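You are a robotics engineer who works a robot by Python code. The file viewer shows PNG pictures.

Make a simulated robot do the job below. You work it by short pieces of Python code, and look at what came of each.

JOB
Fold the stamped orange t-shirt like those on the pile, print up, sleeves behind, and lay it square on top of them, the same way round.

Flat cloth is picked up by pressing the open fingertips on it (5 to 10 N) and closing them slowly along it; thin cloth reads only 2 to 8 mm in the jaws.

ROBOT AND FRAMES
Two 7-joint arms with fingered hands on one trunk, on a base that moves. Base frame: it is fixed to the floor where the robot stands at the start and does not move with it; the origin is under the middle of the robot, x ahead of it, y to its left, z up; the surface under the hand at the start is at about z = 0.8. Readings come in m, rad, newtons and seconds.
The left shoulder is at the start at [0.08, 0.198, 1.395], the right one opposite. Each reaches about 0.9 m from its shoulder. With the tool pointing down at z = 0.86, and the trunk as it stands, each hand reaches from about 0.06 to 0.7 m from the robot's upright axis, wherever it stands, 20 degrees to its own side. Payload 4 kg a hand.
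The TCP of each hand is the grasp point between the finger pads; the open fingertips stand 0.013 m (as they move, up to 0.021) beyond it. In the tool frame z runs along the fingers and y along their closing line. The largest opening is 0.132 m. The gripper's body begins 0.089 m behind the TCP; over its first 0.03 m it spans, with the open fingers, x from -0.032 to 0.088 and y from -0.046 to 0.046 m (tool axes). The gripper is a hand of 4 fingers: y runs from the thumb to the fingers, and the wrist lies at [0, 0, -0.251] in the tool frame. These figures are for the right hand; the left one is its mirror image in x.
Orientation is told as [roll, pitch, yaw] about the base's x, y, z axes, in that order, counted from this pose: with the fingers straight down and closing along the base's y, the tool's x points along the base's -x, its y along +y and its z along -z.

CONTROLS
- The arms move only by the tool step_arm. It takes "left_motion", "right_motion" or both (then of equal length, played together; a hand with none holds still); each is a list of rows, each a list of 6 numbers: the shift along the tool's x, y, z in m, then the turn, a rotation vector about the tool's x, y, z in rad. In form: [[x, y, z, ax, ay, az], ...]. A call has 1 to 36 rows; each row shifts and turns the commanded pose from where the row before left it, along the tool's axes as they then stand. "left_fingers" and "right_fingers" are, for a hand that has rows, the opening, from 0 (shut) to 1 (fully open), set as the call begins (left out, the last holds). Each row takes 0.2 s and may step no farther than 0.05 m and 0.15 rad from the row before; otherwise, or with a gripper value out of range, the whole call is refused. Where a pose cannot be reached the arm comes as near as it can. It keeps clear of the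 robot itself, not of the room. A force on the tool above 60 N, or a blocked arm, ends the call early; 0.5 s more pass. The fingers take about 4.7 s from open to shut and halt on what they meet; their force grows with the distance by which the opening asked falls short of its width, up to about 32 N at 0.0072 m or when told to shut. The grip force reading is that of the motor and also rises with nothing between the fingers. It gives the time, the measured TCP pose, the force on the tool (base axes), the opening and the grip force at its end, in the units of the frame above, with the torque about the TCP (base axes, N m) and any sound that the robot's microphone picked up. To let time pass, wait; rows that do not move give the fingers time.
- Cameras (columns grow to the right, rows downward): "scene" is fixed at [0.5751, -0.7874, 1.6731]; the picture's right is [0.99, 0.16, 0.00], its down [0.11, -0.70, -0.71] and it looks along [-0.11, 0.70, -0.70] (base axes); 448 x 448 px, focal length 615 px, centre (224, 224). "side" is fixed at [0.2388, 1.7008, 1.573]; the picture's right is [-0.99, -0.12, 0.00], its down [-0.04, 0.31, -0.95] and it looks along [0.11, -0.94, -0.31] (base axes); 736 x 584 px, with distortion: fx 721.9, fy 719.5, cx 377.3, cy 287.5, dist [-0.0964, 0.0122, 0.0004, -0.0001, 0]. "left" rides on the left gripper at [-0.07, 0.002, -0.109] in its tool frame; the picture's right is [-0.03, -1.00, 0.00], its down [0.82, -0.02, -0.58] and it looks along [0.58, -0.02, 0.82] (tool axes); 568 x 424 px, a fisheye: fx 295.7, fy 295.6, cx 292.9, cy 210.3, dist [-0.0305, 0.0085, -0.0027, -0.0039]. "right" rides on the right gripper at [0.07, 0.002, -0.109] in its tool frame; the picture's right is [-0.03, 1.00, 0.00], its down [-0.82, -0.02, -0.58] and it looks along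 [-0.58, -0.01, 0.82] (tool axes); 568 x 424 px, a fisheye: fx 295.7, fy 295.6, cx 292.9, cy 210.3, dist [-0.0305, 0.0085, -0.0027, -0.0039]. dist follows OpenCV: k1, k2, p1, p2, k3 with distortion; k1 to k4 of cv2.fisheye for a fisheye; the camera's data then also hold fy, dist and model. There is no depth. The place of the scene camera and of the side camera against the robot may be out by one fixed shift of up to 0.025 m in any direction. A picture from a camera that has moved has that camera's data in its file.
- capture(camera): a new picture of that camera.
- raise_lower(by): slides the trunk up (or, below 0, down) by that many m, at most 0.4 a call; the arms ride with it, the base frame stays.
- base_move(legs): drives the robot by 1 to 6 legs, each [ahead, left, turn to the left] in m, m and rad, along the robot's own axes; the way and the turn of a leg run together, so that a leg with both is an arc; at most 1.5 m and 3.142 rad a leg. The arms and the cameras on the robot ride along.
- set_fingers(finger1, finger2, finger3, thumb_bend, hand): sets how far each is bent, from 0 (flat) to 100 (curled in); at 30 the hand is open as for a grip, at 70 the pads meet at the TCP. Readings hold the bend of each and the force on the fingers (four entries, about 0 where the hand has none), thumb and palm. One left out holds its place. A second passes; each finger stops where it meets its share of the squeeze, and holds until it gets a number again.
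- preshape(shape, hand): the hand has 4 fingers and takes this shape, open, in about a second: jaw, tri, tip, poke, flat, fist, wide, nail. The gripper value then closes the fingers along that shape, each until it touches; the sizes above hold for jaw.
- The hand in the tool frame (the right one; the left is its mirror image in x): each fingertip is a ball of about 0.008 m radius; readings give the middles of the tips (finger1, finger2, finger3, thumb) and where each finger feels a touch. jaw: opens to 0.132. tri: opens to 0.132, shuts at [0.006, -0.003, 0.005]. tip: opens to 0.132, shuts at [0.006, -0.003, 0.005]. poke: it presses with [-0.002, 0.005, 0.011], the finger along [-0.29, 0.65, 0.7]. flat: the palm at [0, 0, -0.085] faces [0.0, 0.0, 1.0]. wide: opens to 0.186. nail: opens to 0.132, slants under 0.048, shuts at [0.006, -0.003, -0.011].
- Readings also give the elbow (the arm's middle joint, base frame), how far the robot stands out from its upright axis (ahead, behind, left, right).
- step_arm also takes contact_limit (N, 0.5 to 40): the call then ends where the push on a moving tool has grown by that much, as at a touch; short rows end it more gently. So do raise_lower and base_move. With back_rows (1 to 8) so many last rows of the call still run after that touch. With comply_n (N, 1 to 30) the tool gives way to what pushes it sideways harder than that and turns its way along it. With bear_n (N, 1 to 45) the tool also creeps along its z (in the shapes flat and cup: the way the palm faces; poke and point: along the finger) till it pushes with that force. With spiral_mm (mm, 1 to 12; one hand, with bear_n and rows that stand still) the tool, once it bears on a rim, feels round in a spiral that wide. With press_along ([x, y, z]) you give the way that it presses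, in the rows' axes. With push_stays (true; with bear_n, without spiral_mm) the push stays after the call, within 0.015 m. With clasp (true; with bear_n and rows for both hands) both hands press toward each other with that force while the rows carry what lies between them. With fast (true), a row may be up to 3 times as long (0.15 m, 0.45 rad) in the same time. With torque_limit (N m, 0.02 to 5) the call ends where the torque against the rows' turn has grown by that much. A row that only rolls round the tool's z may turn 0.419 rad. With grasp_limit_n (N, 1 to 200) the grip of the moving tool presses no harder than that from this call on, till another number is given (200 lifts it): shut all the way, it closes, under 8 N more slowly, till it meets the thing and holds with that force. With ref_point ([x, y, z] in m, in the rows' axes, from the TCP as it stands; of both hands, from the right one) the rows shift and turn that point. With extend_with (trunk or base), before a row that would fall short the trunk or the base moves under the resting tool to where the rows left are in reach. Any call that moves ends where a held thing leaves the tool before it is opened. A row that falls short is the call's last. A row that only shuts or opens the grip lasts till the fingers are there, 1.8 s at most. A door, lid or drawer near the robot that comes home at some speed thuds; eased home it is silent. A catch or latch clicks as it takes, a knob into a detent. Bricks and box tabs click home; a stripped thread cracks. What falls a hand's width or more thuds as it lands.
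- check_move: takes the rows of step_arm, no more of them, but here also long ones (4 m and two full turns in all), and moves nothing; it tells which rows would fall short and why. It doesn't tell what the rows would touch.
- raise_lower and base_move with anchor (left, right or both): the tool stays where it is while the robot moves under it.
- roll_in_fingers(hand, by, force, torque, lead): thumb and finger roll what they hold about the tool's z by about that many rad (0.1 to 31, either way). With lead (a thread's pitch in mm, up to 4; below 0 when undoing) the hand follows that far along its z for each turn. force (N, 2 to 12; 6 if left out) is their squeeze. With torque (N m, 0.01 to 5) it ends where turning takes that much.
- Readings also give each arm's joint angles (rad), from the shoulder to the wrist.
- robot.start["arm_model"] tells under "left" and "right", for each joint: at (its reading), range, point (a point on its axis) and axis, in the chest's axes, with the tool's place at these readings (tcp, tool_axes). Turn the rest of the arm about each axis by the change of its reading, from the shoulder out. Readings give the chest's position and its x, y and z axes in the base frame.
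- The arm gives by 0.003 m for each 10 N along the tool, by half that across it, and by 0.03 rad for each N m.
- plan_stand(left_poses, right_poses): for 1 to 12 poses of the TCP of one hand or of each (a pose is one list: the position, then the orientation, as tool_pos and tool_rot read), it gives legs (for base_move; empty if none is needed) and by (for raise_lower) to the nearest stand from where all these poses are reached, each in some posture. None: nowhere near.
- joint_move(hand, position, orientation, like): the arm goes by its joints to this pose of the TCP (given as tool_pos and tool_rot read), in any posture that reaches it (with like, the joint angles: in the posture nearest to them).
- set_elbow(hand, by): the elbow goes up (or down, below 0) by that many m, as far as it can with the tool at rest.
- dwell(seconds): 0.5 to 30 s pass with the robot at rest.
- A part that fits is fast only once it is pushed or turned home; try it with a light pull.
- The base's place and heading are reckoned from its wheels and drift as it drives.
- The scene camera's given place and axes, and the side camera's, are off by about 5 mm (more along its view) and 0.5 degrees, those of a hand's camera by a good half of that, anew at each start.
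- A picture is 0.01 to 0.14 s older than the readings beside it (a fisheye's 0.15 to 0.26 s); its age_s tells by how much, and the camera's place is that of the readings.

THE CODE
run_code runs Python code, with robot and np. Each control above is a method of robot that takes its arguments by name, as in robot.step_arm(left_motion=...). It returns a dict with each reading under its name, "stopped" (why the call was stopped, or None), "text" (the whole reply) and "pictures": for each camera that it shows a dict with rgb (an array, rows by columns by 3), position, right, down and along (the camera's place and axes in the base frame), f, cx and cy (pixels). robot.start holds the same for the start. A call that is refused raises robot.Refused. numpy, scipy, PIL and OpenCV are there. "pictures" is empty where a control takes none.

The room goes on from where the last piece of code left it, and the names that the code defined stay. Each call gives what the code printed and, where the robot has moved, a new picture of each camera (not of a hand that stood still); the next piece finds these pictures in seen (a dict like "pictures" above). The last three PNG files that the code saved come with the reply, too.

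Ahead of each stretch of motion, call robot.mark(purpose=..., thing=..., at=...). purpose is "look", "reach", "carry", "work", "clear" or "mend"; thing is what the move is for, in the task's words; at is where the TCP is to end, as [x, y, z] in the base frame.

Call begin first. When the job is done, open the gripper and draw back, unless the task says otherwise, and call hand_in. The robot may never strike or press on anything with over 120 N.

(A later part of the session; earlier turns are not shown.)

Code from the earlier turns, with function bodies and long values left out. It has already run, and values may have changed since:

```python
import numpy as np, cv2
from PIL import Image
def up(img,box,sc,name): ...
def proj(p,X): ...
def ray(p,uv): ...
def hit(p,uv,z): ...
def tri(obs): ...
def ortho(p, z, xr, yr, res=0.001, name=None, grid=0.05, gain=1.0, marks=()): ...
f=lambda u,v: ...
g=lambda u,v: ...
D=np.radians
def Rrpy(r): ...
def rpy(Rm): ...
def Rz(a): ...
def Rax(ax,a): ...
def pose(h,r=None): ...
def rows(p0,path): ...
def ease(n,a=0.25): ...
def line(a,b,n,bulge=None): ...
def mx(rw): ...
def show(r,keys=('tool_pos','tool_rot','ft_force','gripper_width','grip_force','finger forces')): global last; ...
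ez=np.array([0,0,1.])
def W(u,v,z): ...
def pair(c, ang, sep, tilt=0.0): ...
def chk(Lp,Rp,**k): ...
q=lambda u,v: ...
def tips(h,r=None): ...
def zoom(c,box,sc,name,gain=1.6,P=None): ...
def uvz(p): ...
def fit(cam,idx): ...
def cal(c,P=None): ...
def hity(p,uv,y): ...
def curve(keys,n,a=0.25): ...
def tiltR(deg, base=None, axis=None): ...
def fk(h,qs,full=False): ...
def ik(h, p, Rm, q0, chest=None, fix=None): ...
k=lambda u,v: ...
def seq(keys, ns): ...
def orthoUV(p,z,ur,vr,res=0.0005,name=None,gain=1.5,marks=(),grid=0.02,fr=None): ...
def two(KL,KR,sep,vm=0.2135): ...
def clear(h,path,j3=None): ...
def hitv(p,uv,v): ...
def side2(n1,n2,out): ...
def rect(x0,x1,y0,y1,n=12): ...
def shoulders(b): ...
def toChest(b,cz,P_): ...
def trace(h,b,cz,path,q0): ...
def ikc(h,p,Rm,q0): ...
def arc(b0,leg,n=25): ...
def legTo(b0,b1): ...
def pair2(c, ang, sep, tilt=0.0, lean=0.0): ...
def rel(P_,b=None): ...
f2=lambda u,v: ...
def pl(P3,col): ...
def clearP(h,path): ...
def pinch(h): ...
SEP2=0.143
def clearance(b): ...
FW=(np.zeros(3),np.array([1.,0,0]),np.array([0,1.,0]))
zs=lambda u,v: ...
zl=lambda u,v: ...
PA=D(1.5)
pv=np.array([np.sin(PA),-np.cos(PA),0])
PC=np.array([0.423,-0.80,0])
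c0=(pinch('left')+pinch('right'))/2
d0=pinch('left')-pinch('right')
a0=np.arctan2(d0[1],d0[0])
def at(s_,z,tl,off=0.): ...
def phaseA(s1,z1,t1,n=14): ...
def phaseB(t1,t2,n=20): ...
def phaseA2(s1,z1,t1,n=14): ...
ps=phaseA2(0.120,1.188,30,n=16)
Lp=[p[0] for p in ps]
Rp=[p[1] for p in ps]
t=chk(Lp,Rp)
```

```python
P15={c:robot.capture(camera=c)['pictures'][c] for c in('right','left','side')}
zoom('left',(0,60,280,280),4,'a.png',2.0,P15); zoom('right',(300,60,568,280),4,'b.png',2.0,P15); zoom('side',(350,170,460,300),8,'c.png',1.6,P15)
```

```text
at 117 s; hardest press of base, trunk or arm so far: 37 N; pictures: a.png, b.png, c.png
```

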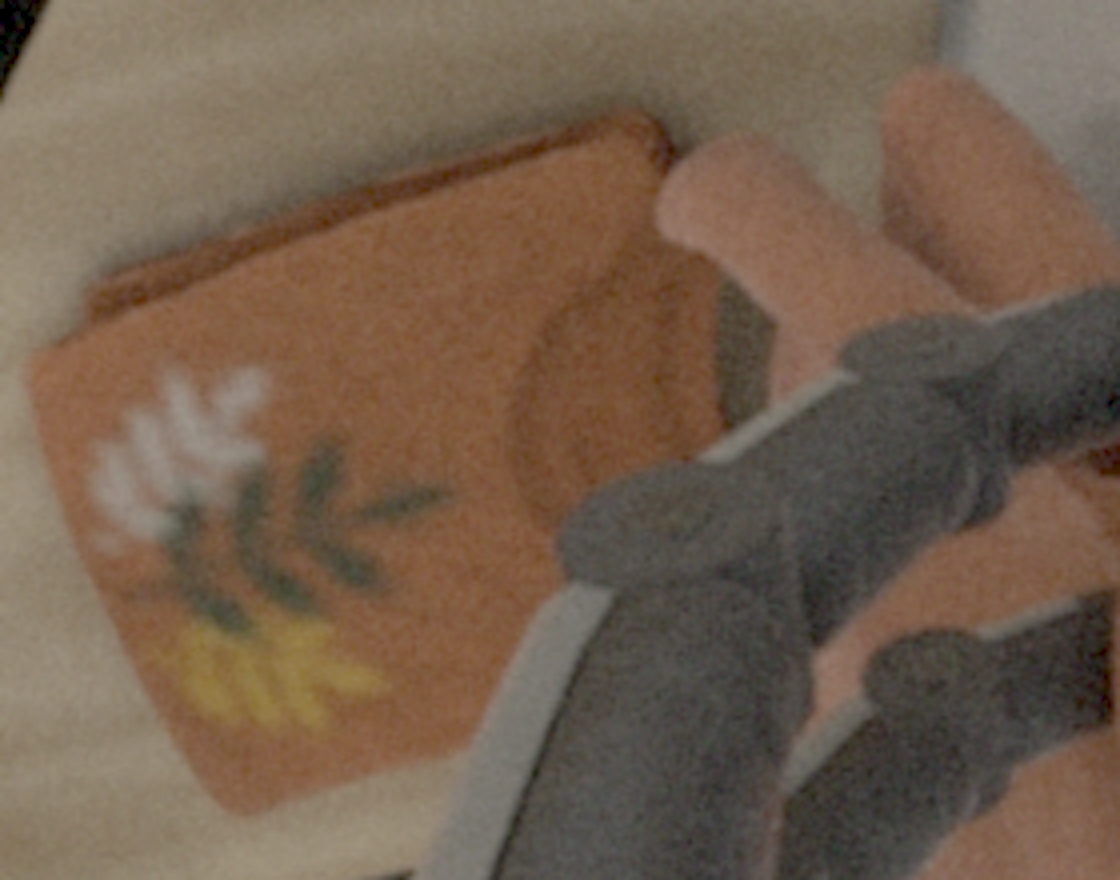

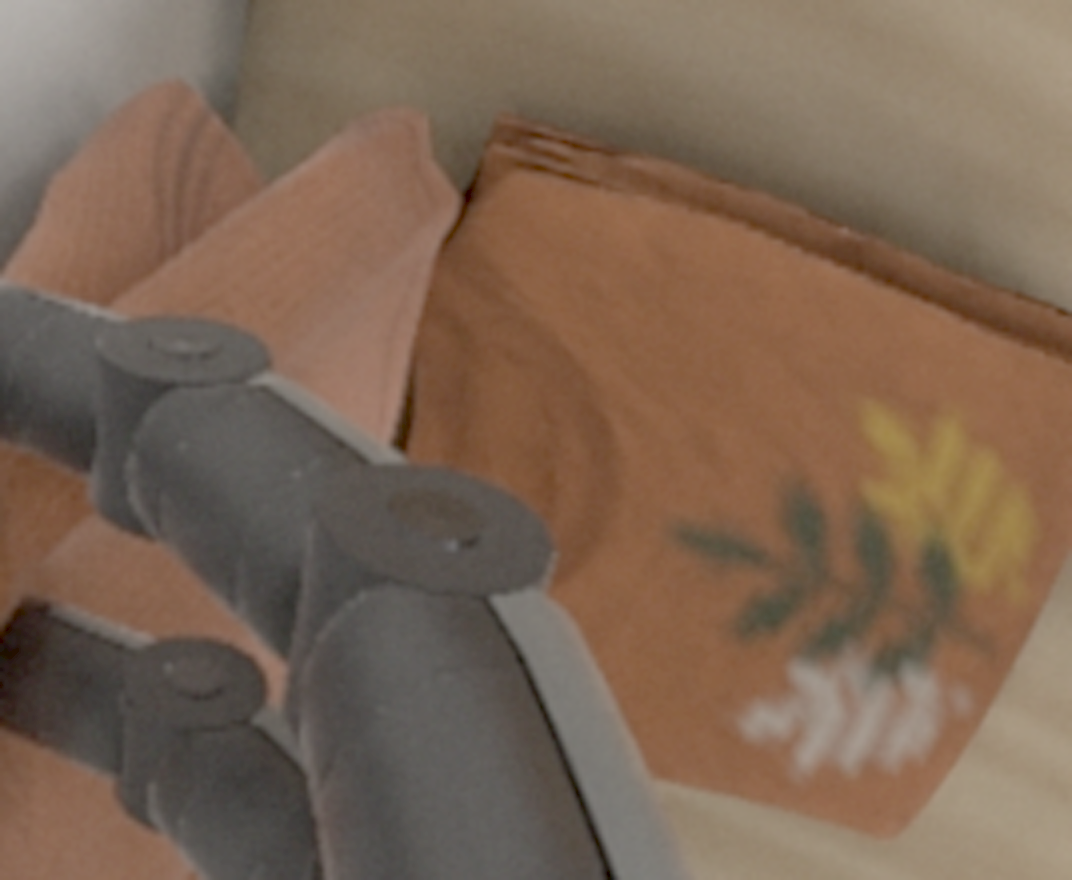

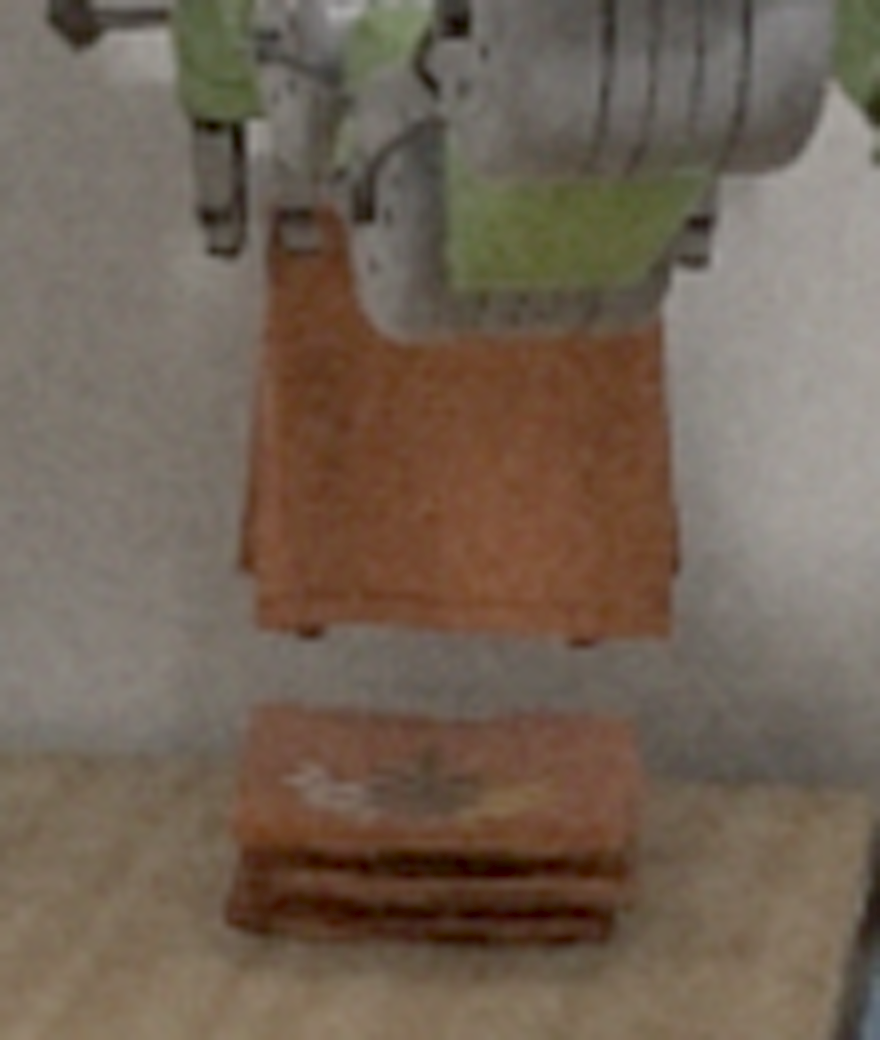

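```python
Ll=P15['left']; Rr=P15['right']; Sx=cal('side',P15)
zl=lambda u,v:(u/4,60+v/4); zr=lambda u,v:(300+u/4,60+v/4); zs=lambda u,v:(350+u/8,170+v/8)
for nm,a,b in(('green tip',(455,492),(672,533)),('white tip',(268,372),(738,728)),('yellow tip',(392,688),(865,402)),('white stem',(108,543),(960,702)),('corner +x',(26,365),(892,838))):
    print(nm,tri([(Ll,zl(*a)),(Rr,zr(*b))]))
print('corner -x',hit(Ll,zl(240,815),0.855),'shoulder -x',hit(Rr,zr(505,172),0.852),'shoulder +x',hit(Ll,zl(650,140),0.852),'back neck',hit(Ll,zl(715,370),0.853))
print('hem +x',tri([(Ll,zl(715,150)),(Sx,zs(258,628))]),'hem -x',tri([(Rr,zr(425,118)),(Sx,zs(670,635))]))
print('hem mid edge',[hity(Rr,zr(415,350),y) for y in(-0.88,-0.89,-0.90)])
print('side: hem',hity(Sx,zs(464,630),-0.895),'pile far',hity(Sx,zs(445,715),-0.895),'pile near',hity(Sx,zs(433,835),-0.695),'shoulders',hity(Sx,zs(460,570),-0.95),'necks',hity(Sx,zs(447,642),-0.96),'fingers',hity(Sx,zs(460,250),-0.918))
ims=[orthoUV(p,0.856,(0.28,0.56),(-0.96,-0.64),res=0.0005,gain=g_,fr=FW) for p,g_ in((Ll,1.9),(Rr,1.9))]
Image.fromarray(np.hstack(ims)).save('a.png')
```

```text
green tip (array([ 0.429, -0.817,  0.857]), [0.0013141082717014025, 0.0013141082717015014])
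white tip (array([ 0.483, -0.773,  0.863]), [0.0005683629947580816, 0.0005683629947579185])
yellow tip (array([ 0.371, -0.776,  0.857]), [0.0006526040180786397, 0.000652604018078668])
white stem (array([ 0.449, -0.703,  0.858]), [0.0007628719285574531, 0.0007628719285574751])
corner +x (array([ 0.508, -0.697,  0.858]), [0.0010301635715800012, 0.00103016357157988])
corner -x [ 0.338 -0.7    0.855] shoulder -x [ 0.342 -0.891  0.852] shoulder +x [ 0.515 -0.889  0.852] back neck [ 0.444 -0.9    0.853]
hem +x (array([ 0.519, -0.901,  0.892]), [0.00012266302513355473, 0.0001226630251337421]) hem -x (array([ 0.324, -0.909,  0.893]), [0.0012643959679596464, 0.001264395967959684])
hem mid edge [array([ 0.299, -0.88 ,  1.085]), array([ 0.337, -0.89 ,  0.999]), array([ 0.374, -0.9  ,  0.913])]
side: hem [ 0.421 -0.895  0.896] pile far [ 0.43  -0.895  0.854] pile near [ 0.419 -0.695  0.856] shoulders [ 0.428 -0.95   0.911] necks [ 0.434 -0.96   0.873] fingers [ 0.427 -0.918  1.072]
at 117 s; hardest press of base, trunk or arm so far: 37 N; pictures: a.png
```

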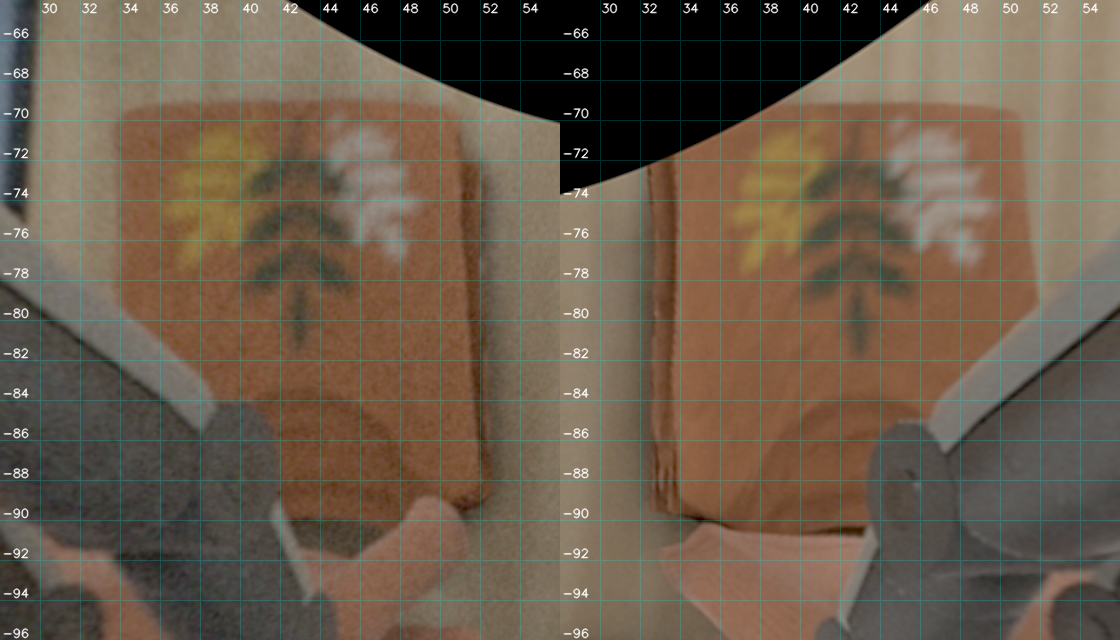

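```python
PA=D(1.0); pv=np.array([np.sin(PA),-np.cos(PA),0]); PC=np.array([0.427,-0.80,0])
c0=(pinch('left')+pinch('right'))/2; print(c0)
K=curve([(0.12,1.081,30),(0.112,1.052,29),(0.09,1.04,28.5),(0.055,1.028,28),(0.012,0.988,28)],14)
ps=[at(*k_) for k_ in K]; Lp=[p[0] for p in ps]; Rp=[p[1] for p in ps]
t=chk(Lp,Rp); print(t)
if t.startswith('every'):
    robot.mark(purpose="carry",thing="folded orange t-shirt, lay it on the pile",at=[float(x) for x in Rp[-1][0]])
    r=show(robot.step_arm(left_motion=rows(pose('left'),Lp),right_motion=rows(pose('right'),Rp)))
    print(r['left_joint angles'],r['right_joint angles'])
```

```text
[ 0.426 -0.919  1.082]
every row is in reach
t 122.6 stopped None
left {'tool_pos': [0.5172, -0.8115, 0.9868], 'tool_rot': [-0.49, 0.028, -0.005], 'ft_force': [-1.0, 0.3, -0.3], 'gripper_width': 0.0, 'grip_force': 31.8, 'finger forces': [0.1, 0.0, 0.0, 0.0, 0.1, 0.0]}
right {'tool_pos': [0.3379, -0.8141, 0.9864], 'tool_rot': [-0.494, -0.031, 0.035], 'ft_force': [2.4, -0.2, 0.7], 'gripper_width': 0.0, 'grip_force': 32.1, 'finger forces': [0.0, 0.0, 0.0, 0.0, 0.0, 0.0]}
chest [0.1054, -0.2082, 1.2891] base [0.0995, -0.2044, -1.215]
[0.051, 0.351, 0.918, 0.735, 2.751, 1.885, -0.963] [-0.478, 0.421, 0.623, 1.072, 2.072, 2.138, -0.049]
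at 123 s; hardest press of base, trunk or arm so far: 37 N; pictures: scene, right, left, side
```

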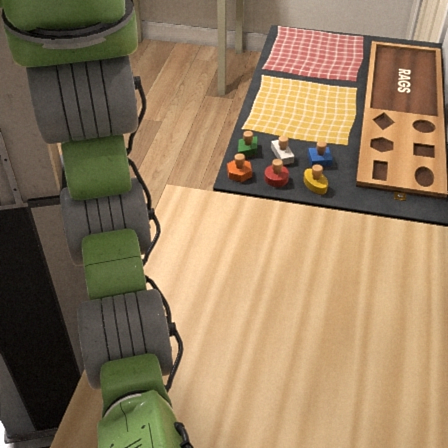

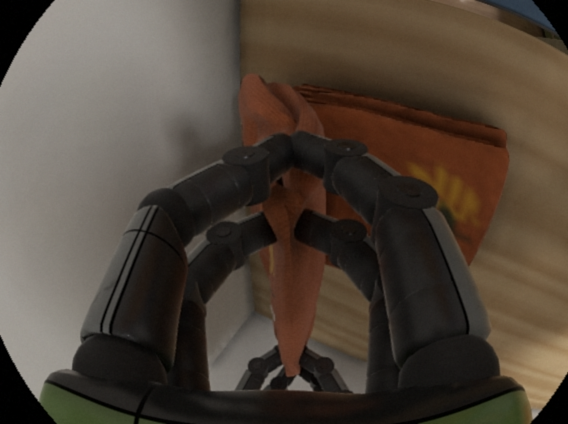

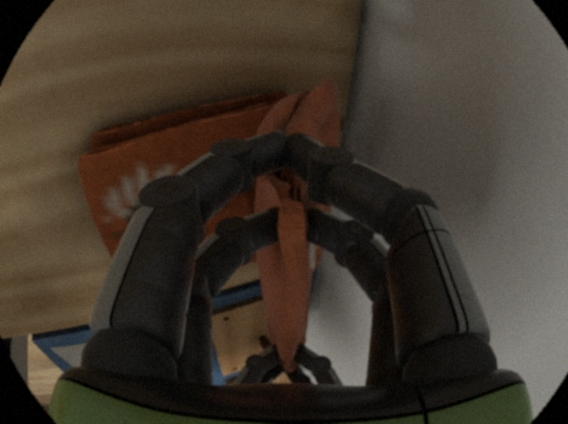

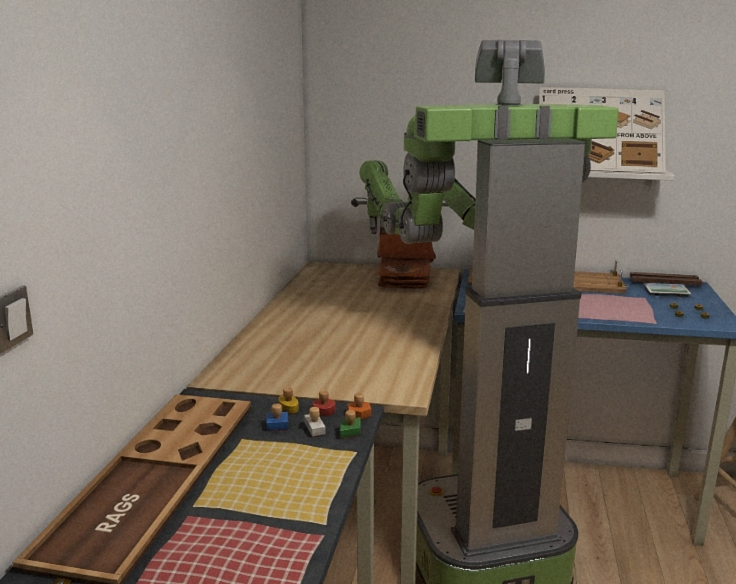

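```python
P16=dict(seen)
zoom('right',(220,55,400,175),6,'a.png',2.1); zoom('left',(190,60,370,180),6,'b.png',2.1); zoom('side',(360,215,450,300),9,'c.png',1.7)
```

```text
at 123 s; hardest press of base, trunk or arm so far: 37 N; pictures: a.png, b.png, c.png
```

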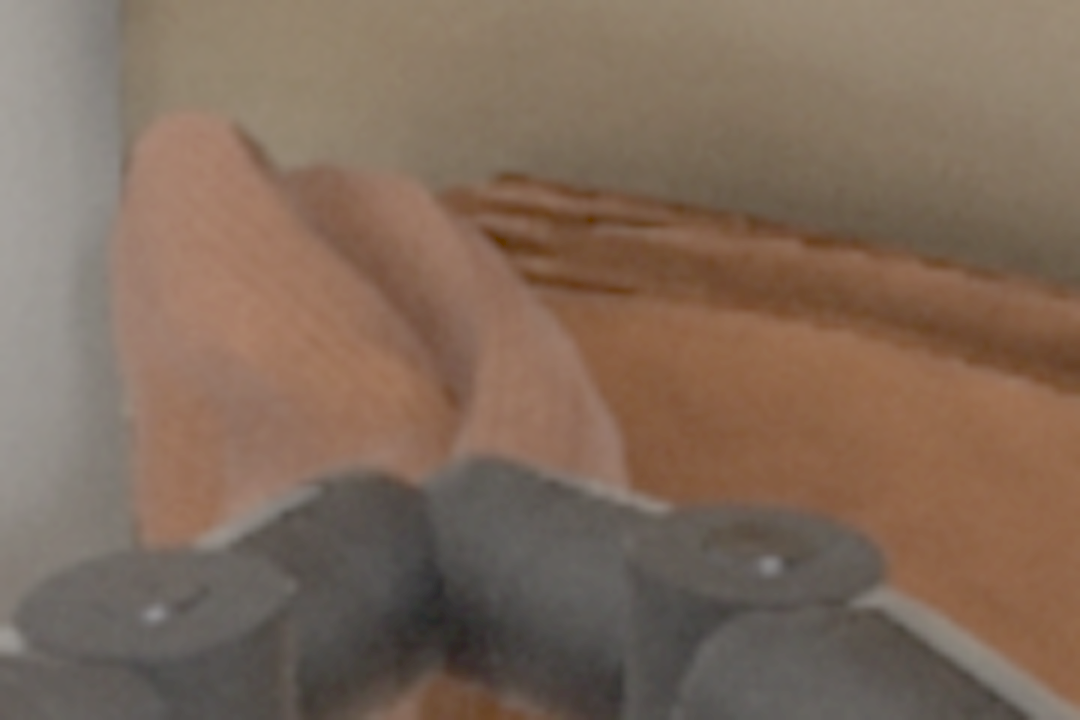

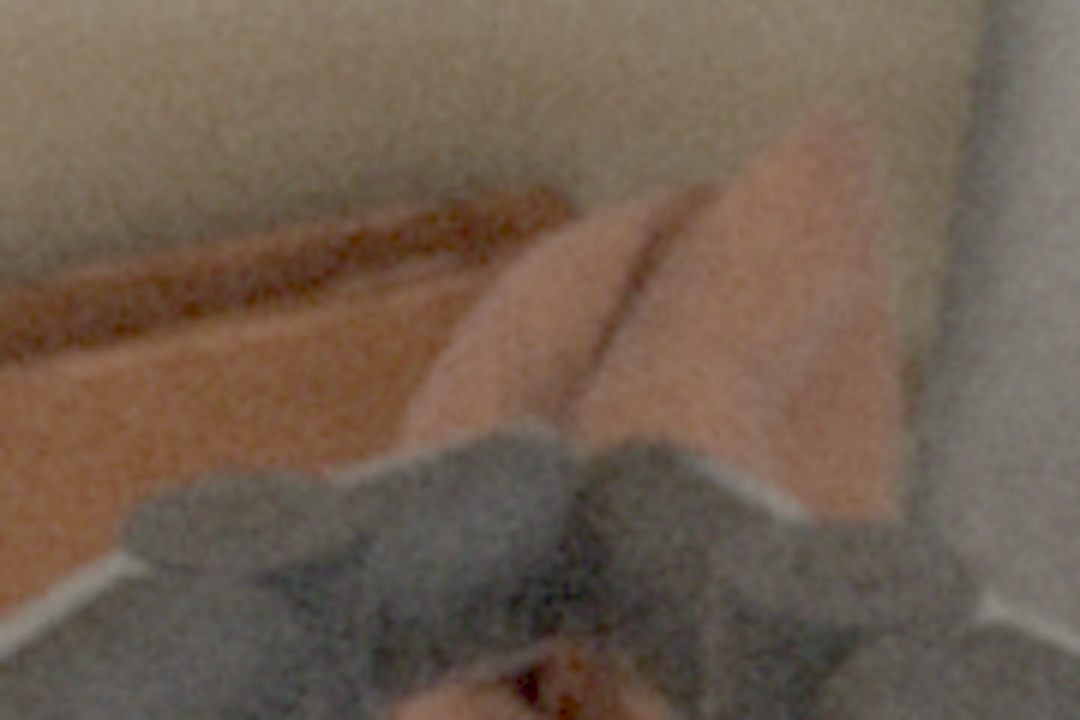

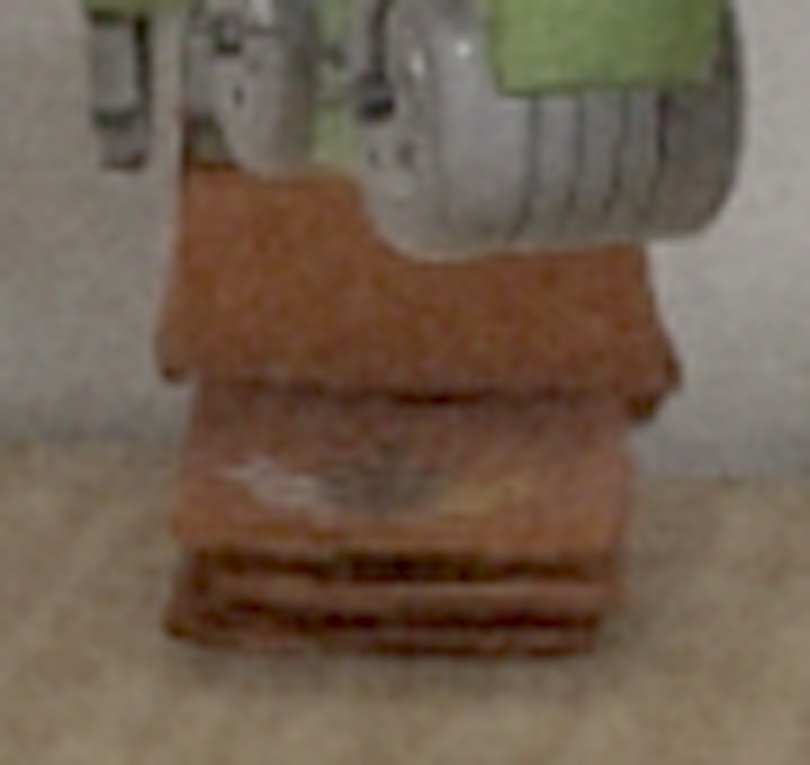

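```python
K=curve([(0.012,0.987,28,0.0005),(-0.035,0.938,28,0.001),(-0.07,0.905,28,0.001),(-0.09,0.892,28,0.001)],14)
ps=[at(*k_) for k_ in K]; Lp=[p[0] for p in ps]; Rp=[p[1] for p in ps]
t=chk(Lp,Rp); print(t); cl=clearP('left',Lp); cr=clearP('right',Rp); print(cl[-1],cr[-1])
if t.startswith('every'):
    robot.mark(purpose="carry",thing="folded orange t-shirt, lay it on the pile",at=[float(x) for x in Rp[-1][0]])
    r=show(robot.step_arm(left_motion=rows(pose('left'),Lp),right_motion=rows(pose('right'),Rp)))
    print(r['left_joint angles'],r['right_joint angles'],r['left_elbow'],r['right_elbow'])
```

```text
every row is in reach
[ 0.057  0.195  0.     0.14  -0.13   1.004  1.044  2.826  1.807 -1.018] [ 0.095 -0.185  0.    -0.643  0.123  0.585  1.293  2.063  2.065  0.173]
t 128.3 stopped None
left {'tool_pos': [0.5159, -0.7083, 0.8913], 'tool_rot': [-0.49, 0.03, 0.004], 'ft_force': [-2.2, -1.0, 3.5], 'gripper_width': 0.0, 'grip_force': 31.9, 'finger forces': [0.0, 0.0, 0.0, 0.0, 0.0, 0.1]}
right {'tool_pos': [0.337, -0.7112, 0.8913], 'tool_rot': [-0.483, -0.03, 0.035], 'ft_force': [1.7, 0.3, 0.9], 'gripper_width': 0.0, 'grip_force': 31.9, 'finger forces': [0.0, 0.1, 0.0, 0.0, 0.1, 0.0]}
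chest [0.1051, -0.2071, 1.2902] base [0.0995, -0.2044, -1.215]
[0.141, -0.145, 1.03, 1.028, 2.833, 1.791, -1.011] [-0.644, 0.136, 0.565, 1.304, 2.061, 2.072, 0.164] [0.377, -0.324, 1.046] [0.079, -0.434, 1.019]
at 128 s; hardest press of base, trunk or arm so far: 37 N; pictures: scene, right, left, side
```

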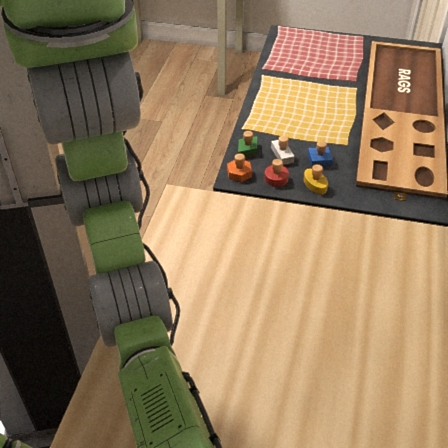

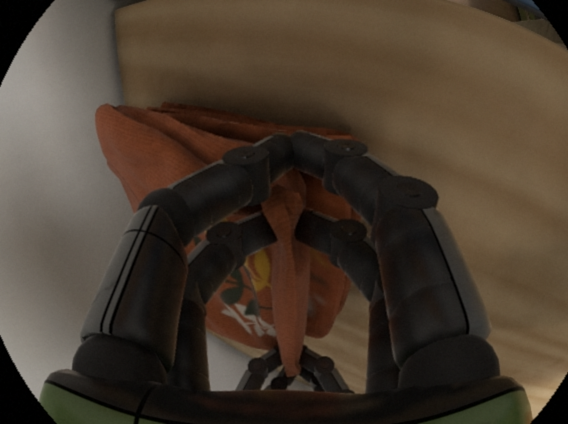

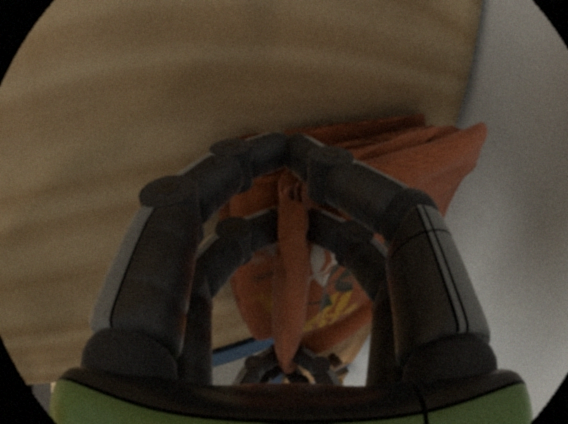

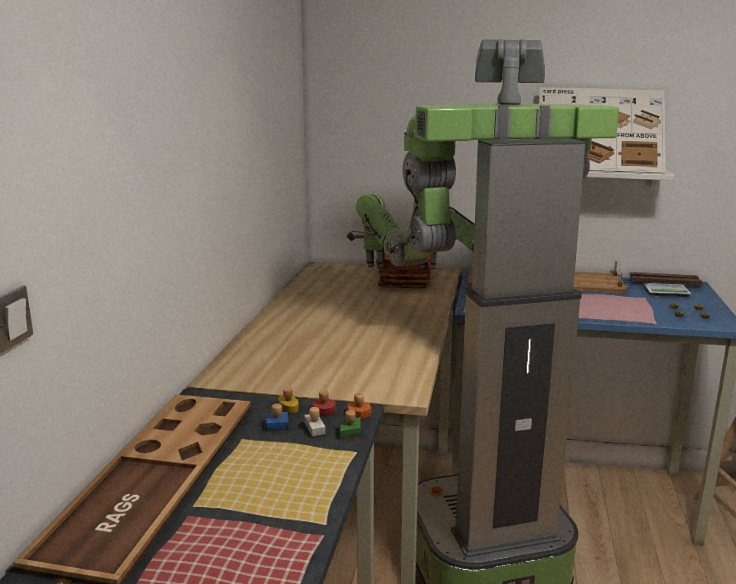

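```python
P17={c:robot.capture(camera=c)['pictures'][c] for c in('right','left','side')}
zoom('right',(80,85,400,385),3.4,'a.png',2.1,P17); zoom('left',(200,95,510,385),3.4,'b.png',2.2,P17)
ims=[orthoUV(p,0.875,(0.28,0.56),(-0.97,-0.64),res=0.0005,gain=g_,fr=FW) for p,g_ in((P17['left'],2.0),(P17['right'],2.0))]
Image.fromarray(np.hstack(ims)).save('c.png')
```

```text
at 131 s; hardest press of base, trunk or arm so far: 37 N; pictures: a.png, b.png, c.png
```

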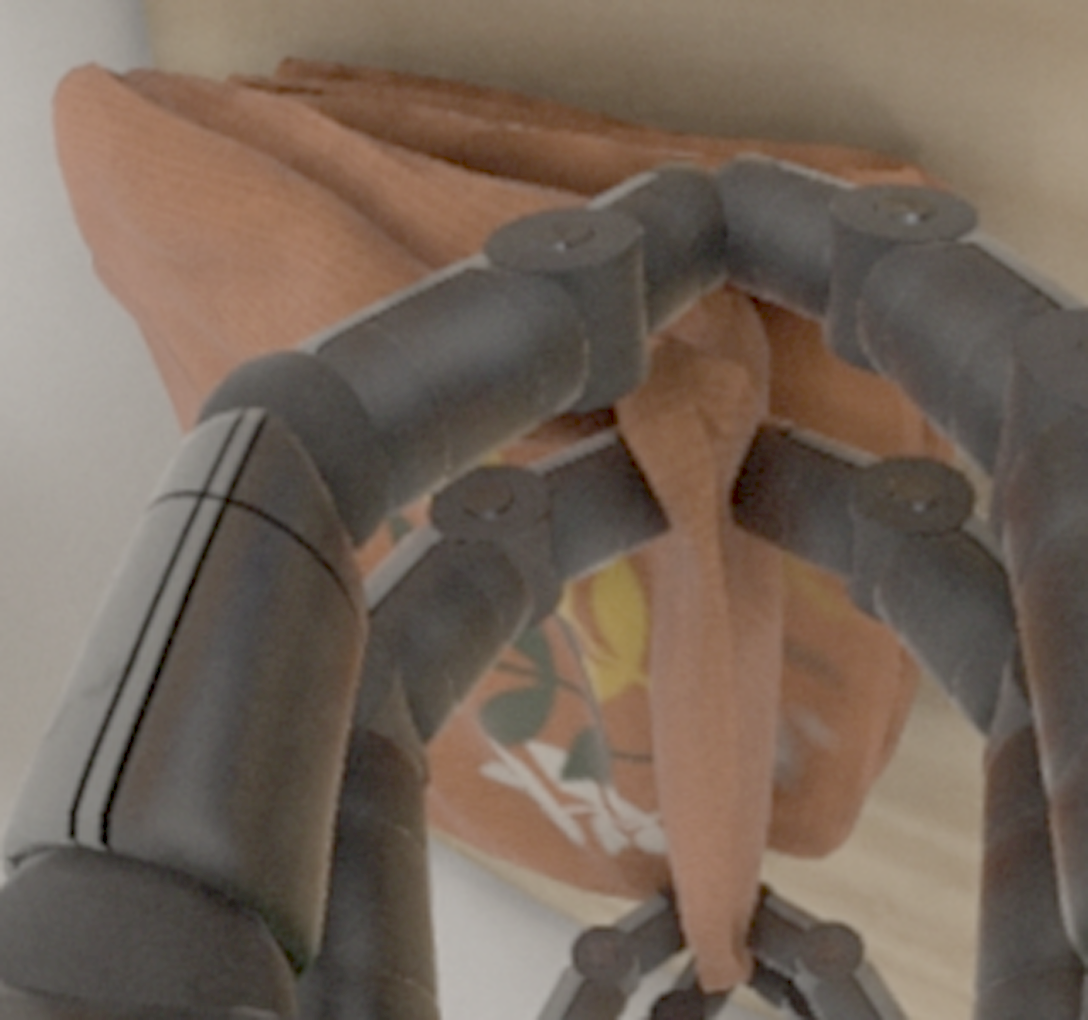

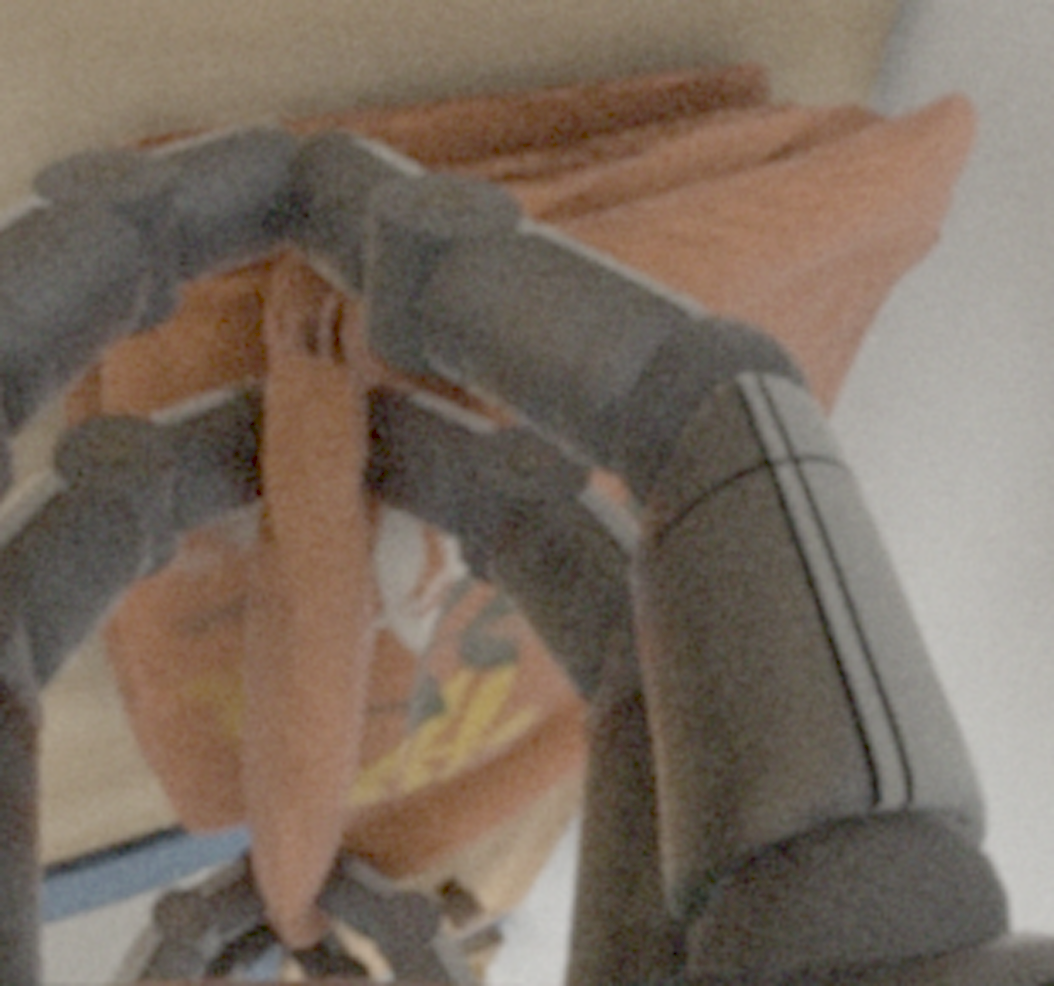

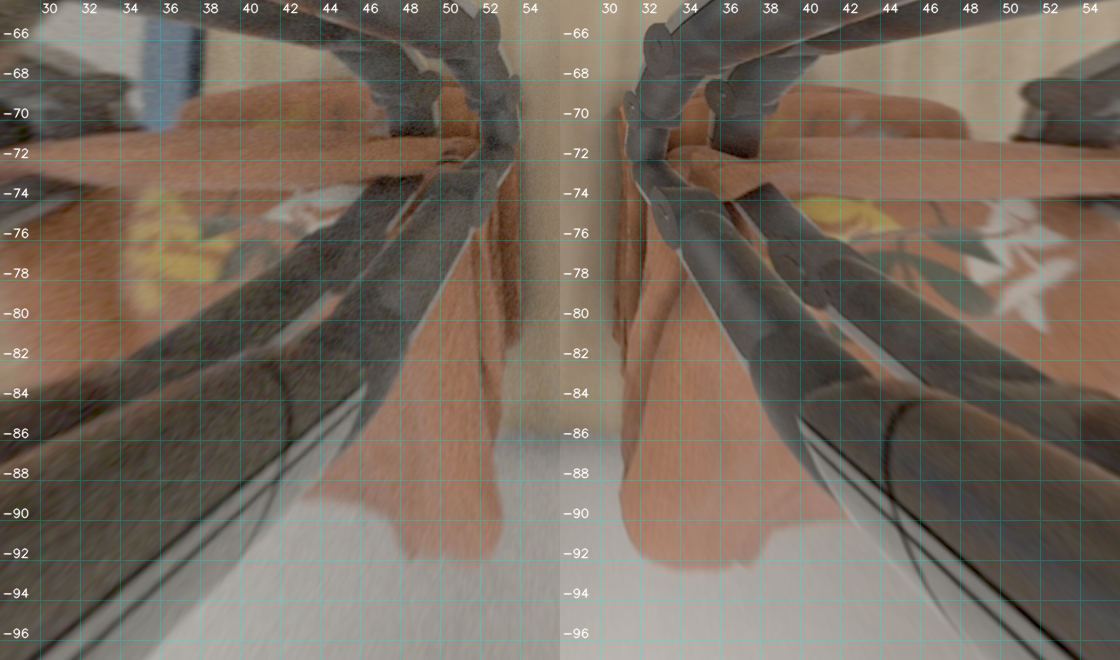

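```python
acc=np.mean([robot.capture(camera='side')['pictures']['side']['rgb'].astype(float) for _ in range(4)],0)
Pm={'side':dict(P17['side'],rgb=acc.astype(np.uint8))}
zoom('side',(355,235,450,300),11,'a.png',1.8,Pm)
Rr=P17['right']; Ll=P17['left']
for z in (0.865,0.875,0.885,0.895):
    print(z,'R sh',hit(Rr,(80+85/3.4,85+65/3.4),z),'R neck',hit(Rr,(80+95/3.4,85+268/3.4),z),'R hem',hit(Rr,(80+130/3.4,85+72/3.4),z),'L sh',hit(Ll,(200+965/3.4,95+97/3.4),z),'L neck',hit(Ll,(200+940/3.4,95+238/3.4),z),'L hem',hit(Ll,(200+865/3.4,95+108/3.4),z))
print('stem',tri([(Rr,(80+610/3.4,85+753/3.4)),(Ll,(200+410/3.4,95+705/3.4))]))
```

```text
0.865 R sh [ 0.314 -0.913  0.865] R neck [ 0.383 -0.945  0.865] R hem [ 0.316 -0.888  0.865] L sh [ 0.525 -0.93   0.865] L neck [ 0.476 -0.945  0.865] L hem [ 0.524 -0.871  0.865]
0.875 R sh [ 0.31  -0.892  0.875] R neck [ 0.373 -0.922  0.875] R hem [ 0.311 -0.869  0.875] L sh [ 0.53  -0.906  0.875] L neck [ 0.485 -0.92   0.875] L hem [ 0.529 -0.853  0.875]
0.885 R sh [ 0.306 -0.871  0.885] R neck [ 0.362 -0.898  0.885] R hem [ 0.307 -0.85   0.885] L sh [ 0.535 -0.883  0.885] L neck [ 0.495 -0.896  0.885] L hem [ 0.535 -0.834  0.885]
0.895 R sh [ 0.301 -0.85   0.895] R neck [ 0.352 -0.874  0.895] R hem [ 0.302 -0.831  0.895] L sh [ 0.541 -0.86   0.895] L neck [ 0.504 -0.871  0.895] L hem [ 0.54  -0.816  0.895]
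stem (array([ 0.428, -0.732,  0.897]), [0.0021497723997470856, 0.0021497723997471792])
at 135 s; hardest press of base, trunk or arm so far: 37 N; pictures: a.png
```

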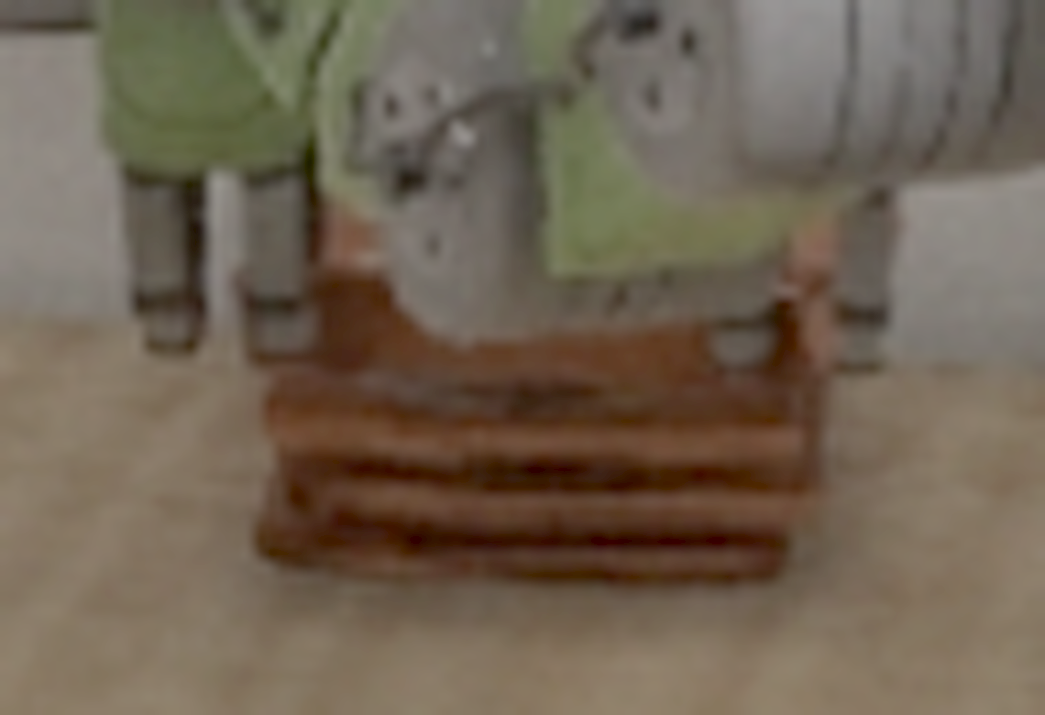

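```python
def at2(s_,z,tl,off,sep): return pair2(PC+pv*s_+ez*z+np.array([off,0,0]),PA,sep,D(-tl),D(2))
K=seq([(-0.09,0.892,28,0.001,SEP2),(-0.102,0.888,26,0.002,SEP2)],[4])
ps=[at2(*k_) for k_ in K]; Lp=[p[0] for p in ps]; Rp=[p[1] for p in ps]
K2=seq([(-0.102,0.888,26,0.002,SEP2),(-0.115,0.891,22,0.002,SEP2),(-0.133,0.903,16,0.002,SEP2),(-0.136,0.935,14,0.002,0.15),(-0.09,0.98,15,0.001,0.19),(-0.02,1.0,16,0.0,0.24)],[5,4,3,4,6])
ps2=[at2(*k_) for k_ in K2]; Lp2=[p[0] for p in ps2]; Rp2=[p[1] for p in ps2]
t=chk(Lp+Lp2,Rp+Rp2); print(t); cl=clearP('left',Lp+Lp2); cr=clearP('right',Rp+Rp2); print(cl[:,0].min(),cr[:,0].min())
if t.startswith('every') and min(cl[:,0].min(),cr[:,0].min())>0:
    r=show(robot.step_arm(left_motion=rows(pose('left'),Lp),right_motion=rows(pose('right'),Rp)))
    robot.mark(purpose="clear",thing="folded orange t-shirt, let go and rise",at=[float(x) for x in Rp2[-1][0]])
    r=show(robot.step_arm(left_motion=rows(pose('left'),Lp2),right_motion=rows(pose('right'),Rp2),left_fingers=0.8,right_fingers=0.8))
```

```text
every row is in reach
0.05299299431394612 0.09439179836451628
t 138.9 stopped None
left {'tool_pos': [0.5165, -0.6965, 0.888], 'tool_rot': [-0.456, 0.031, 0.0], 'ft_force': [-1.8, 0.1, 3.4], 'gripper_width': 0.0, 'grip_force': 32.0, 'finger forces': [0.0, 0.0, 0.0, 0.1, 0.1, 0.1]}
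right {'tool_pos': [0.337, -0.6999, 0.8882], 'tool_rot': [-0.457, -0.033, 0.035], 'ft_force': [1.4, -1.0, 0.6], 'gripper_width': 0.0, 'grip_force': 32.4, 'finger forces': [0.1, 0.0, 0.0, 0.0, 0.1, 0.0]}
chest [0.105, -0.207, 1.2902] base [0.0995, -0.2044, -1.215]
t 144.4 stopped None
left {'tool_pos': [0.5641, -0.778, 0.999], 'tool_rot': [-0.279, 0.038, 0.009], 'ft_force': [-1.7, 0.4, 1.9], 'gripper_width': 0.1052, 'grip_force': 0.1, 'finger forces': [0.1, 0.0, 0.0, 0.1, 0.0, 0.0]}
right {'tool_pos': [0.2897, -0.7824, 0.999], 'tool_rot': [-0.274, -0.033, 0.028], 'ft_force': [1.7, -0.1, -0.2], 'gripper_width': 0.1052, 'grip_force': 0.0, 'finger forces': [0.1, 0.0, 0.0, 0.0, 0.0, 0.0]}
chest [0.1055, -0.2083, 1.2902] base [0.0995, -0.2044, -1.215]
at 144 s; hardest press of base, trunk or arm so far: 37 N; pictures: scene, right, left, side
```

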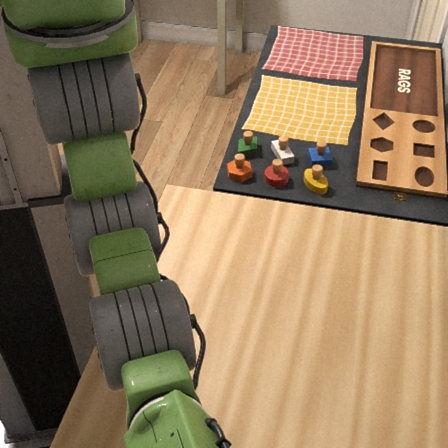

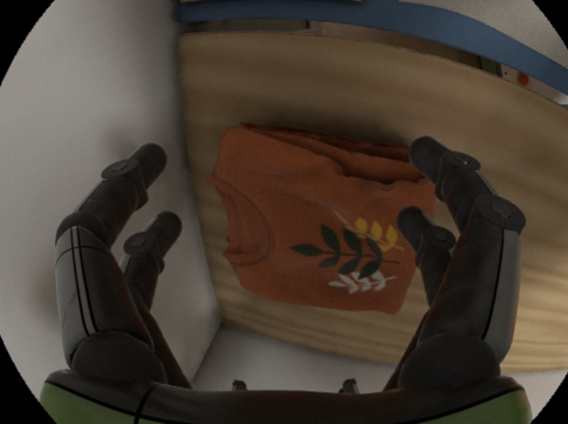

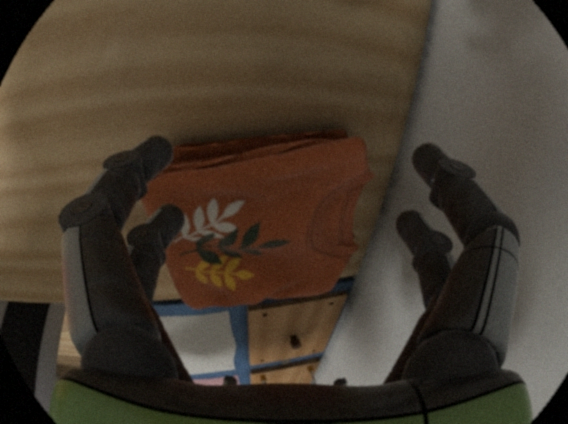

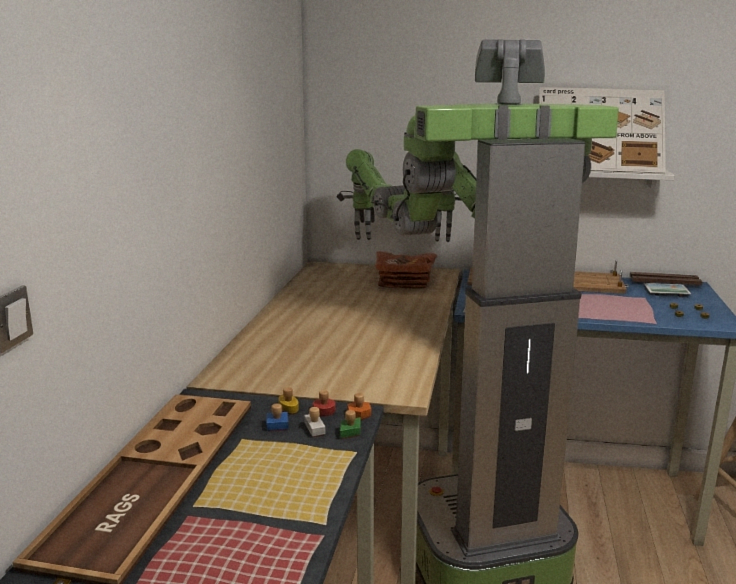

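```python
def still(n=4,cams=('right','left','side')):
    out={}
    for c in cams:
        pp=[robot.capture(camera=c)['pictures'][c] for _ in range(n)]
        out[c]=dict(pp[-1],rgb=np.mean([p['rgb'].astype(float) for p in pp],0).round().astype(np.uint8))
    return out
P18=still()
zoom('right',(190,105,450,330),4.2,'a1.png',2.0,P18); zoom('left',(130,110,390,335),4.2,'a2.png',2.1,P18)
Image.fromarray(np.vstack([np.array(Image.open('a1.png')),np.array(Image.open('a2.png'))])).save('a.png')
zoom('side',(360,235,455,300),11,'b.png',1.8,P18)
pile=[(0.338,-0.697,0),(0.508,-0.697,0),(0.517,-0.889,0),(0.340,-0.891,0),(0.378,-0.906,0),(0.48,-0.906,0),(0.429,-0.817,0)]
ims=[orthoUV(p,0.882,(0.28,0.56),(-0.96,-0.64),res=0.0005,gain=g_,fr=FW,marks=pile) for p,g_ in((P18['left'],2.0),(P18['right'],2.0))]
Image.fromarray(np.hstack(ims)).save('c.png')
```

```text
at 144 s; hardest press of base, trunk or arm so far: 37 N; pictures: a.png, b.png, c.png
```

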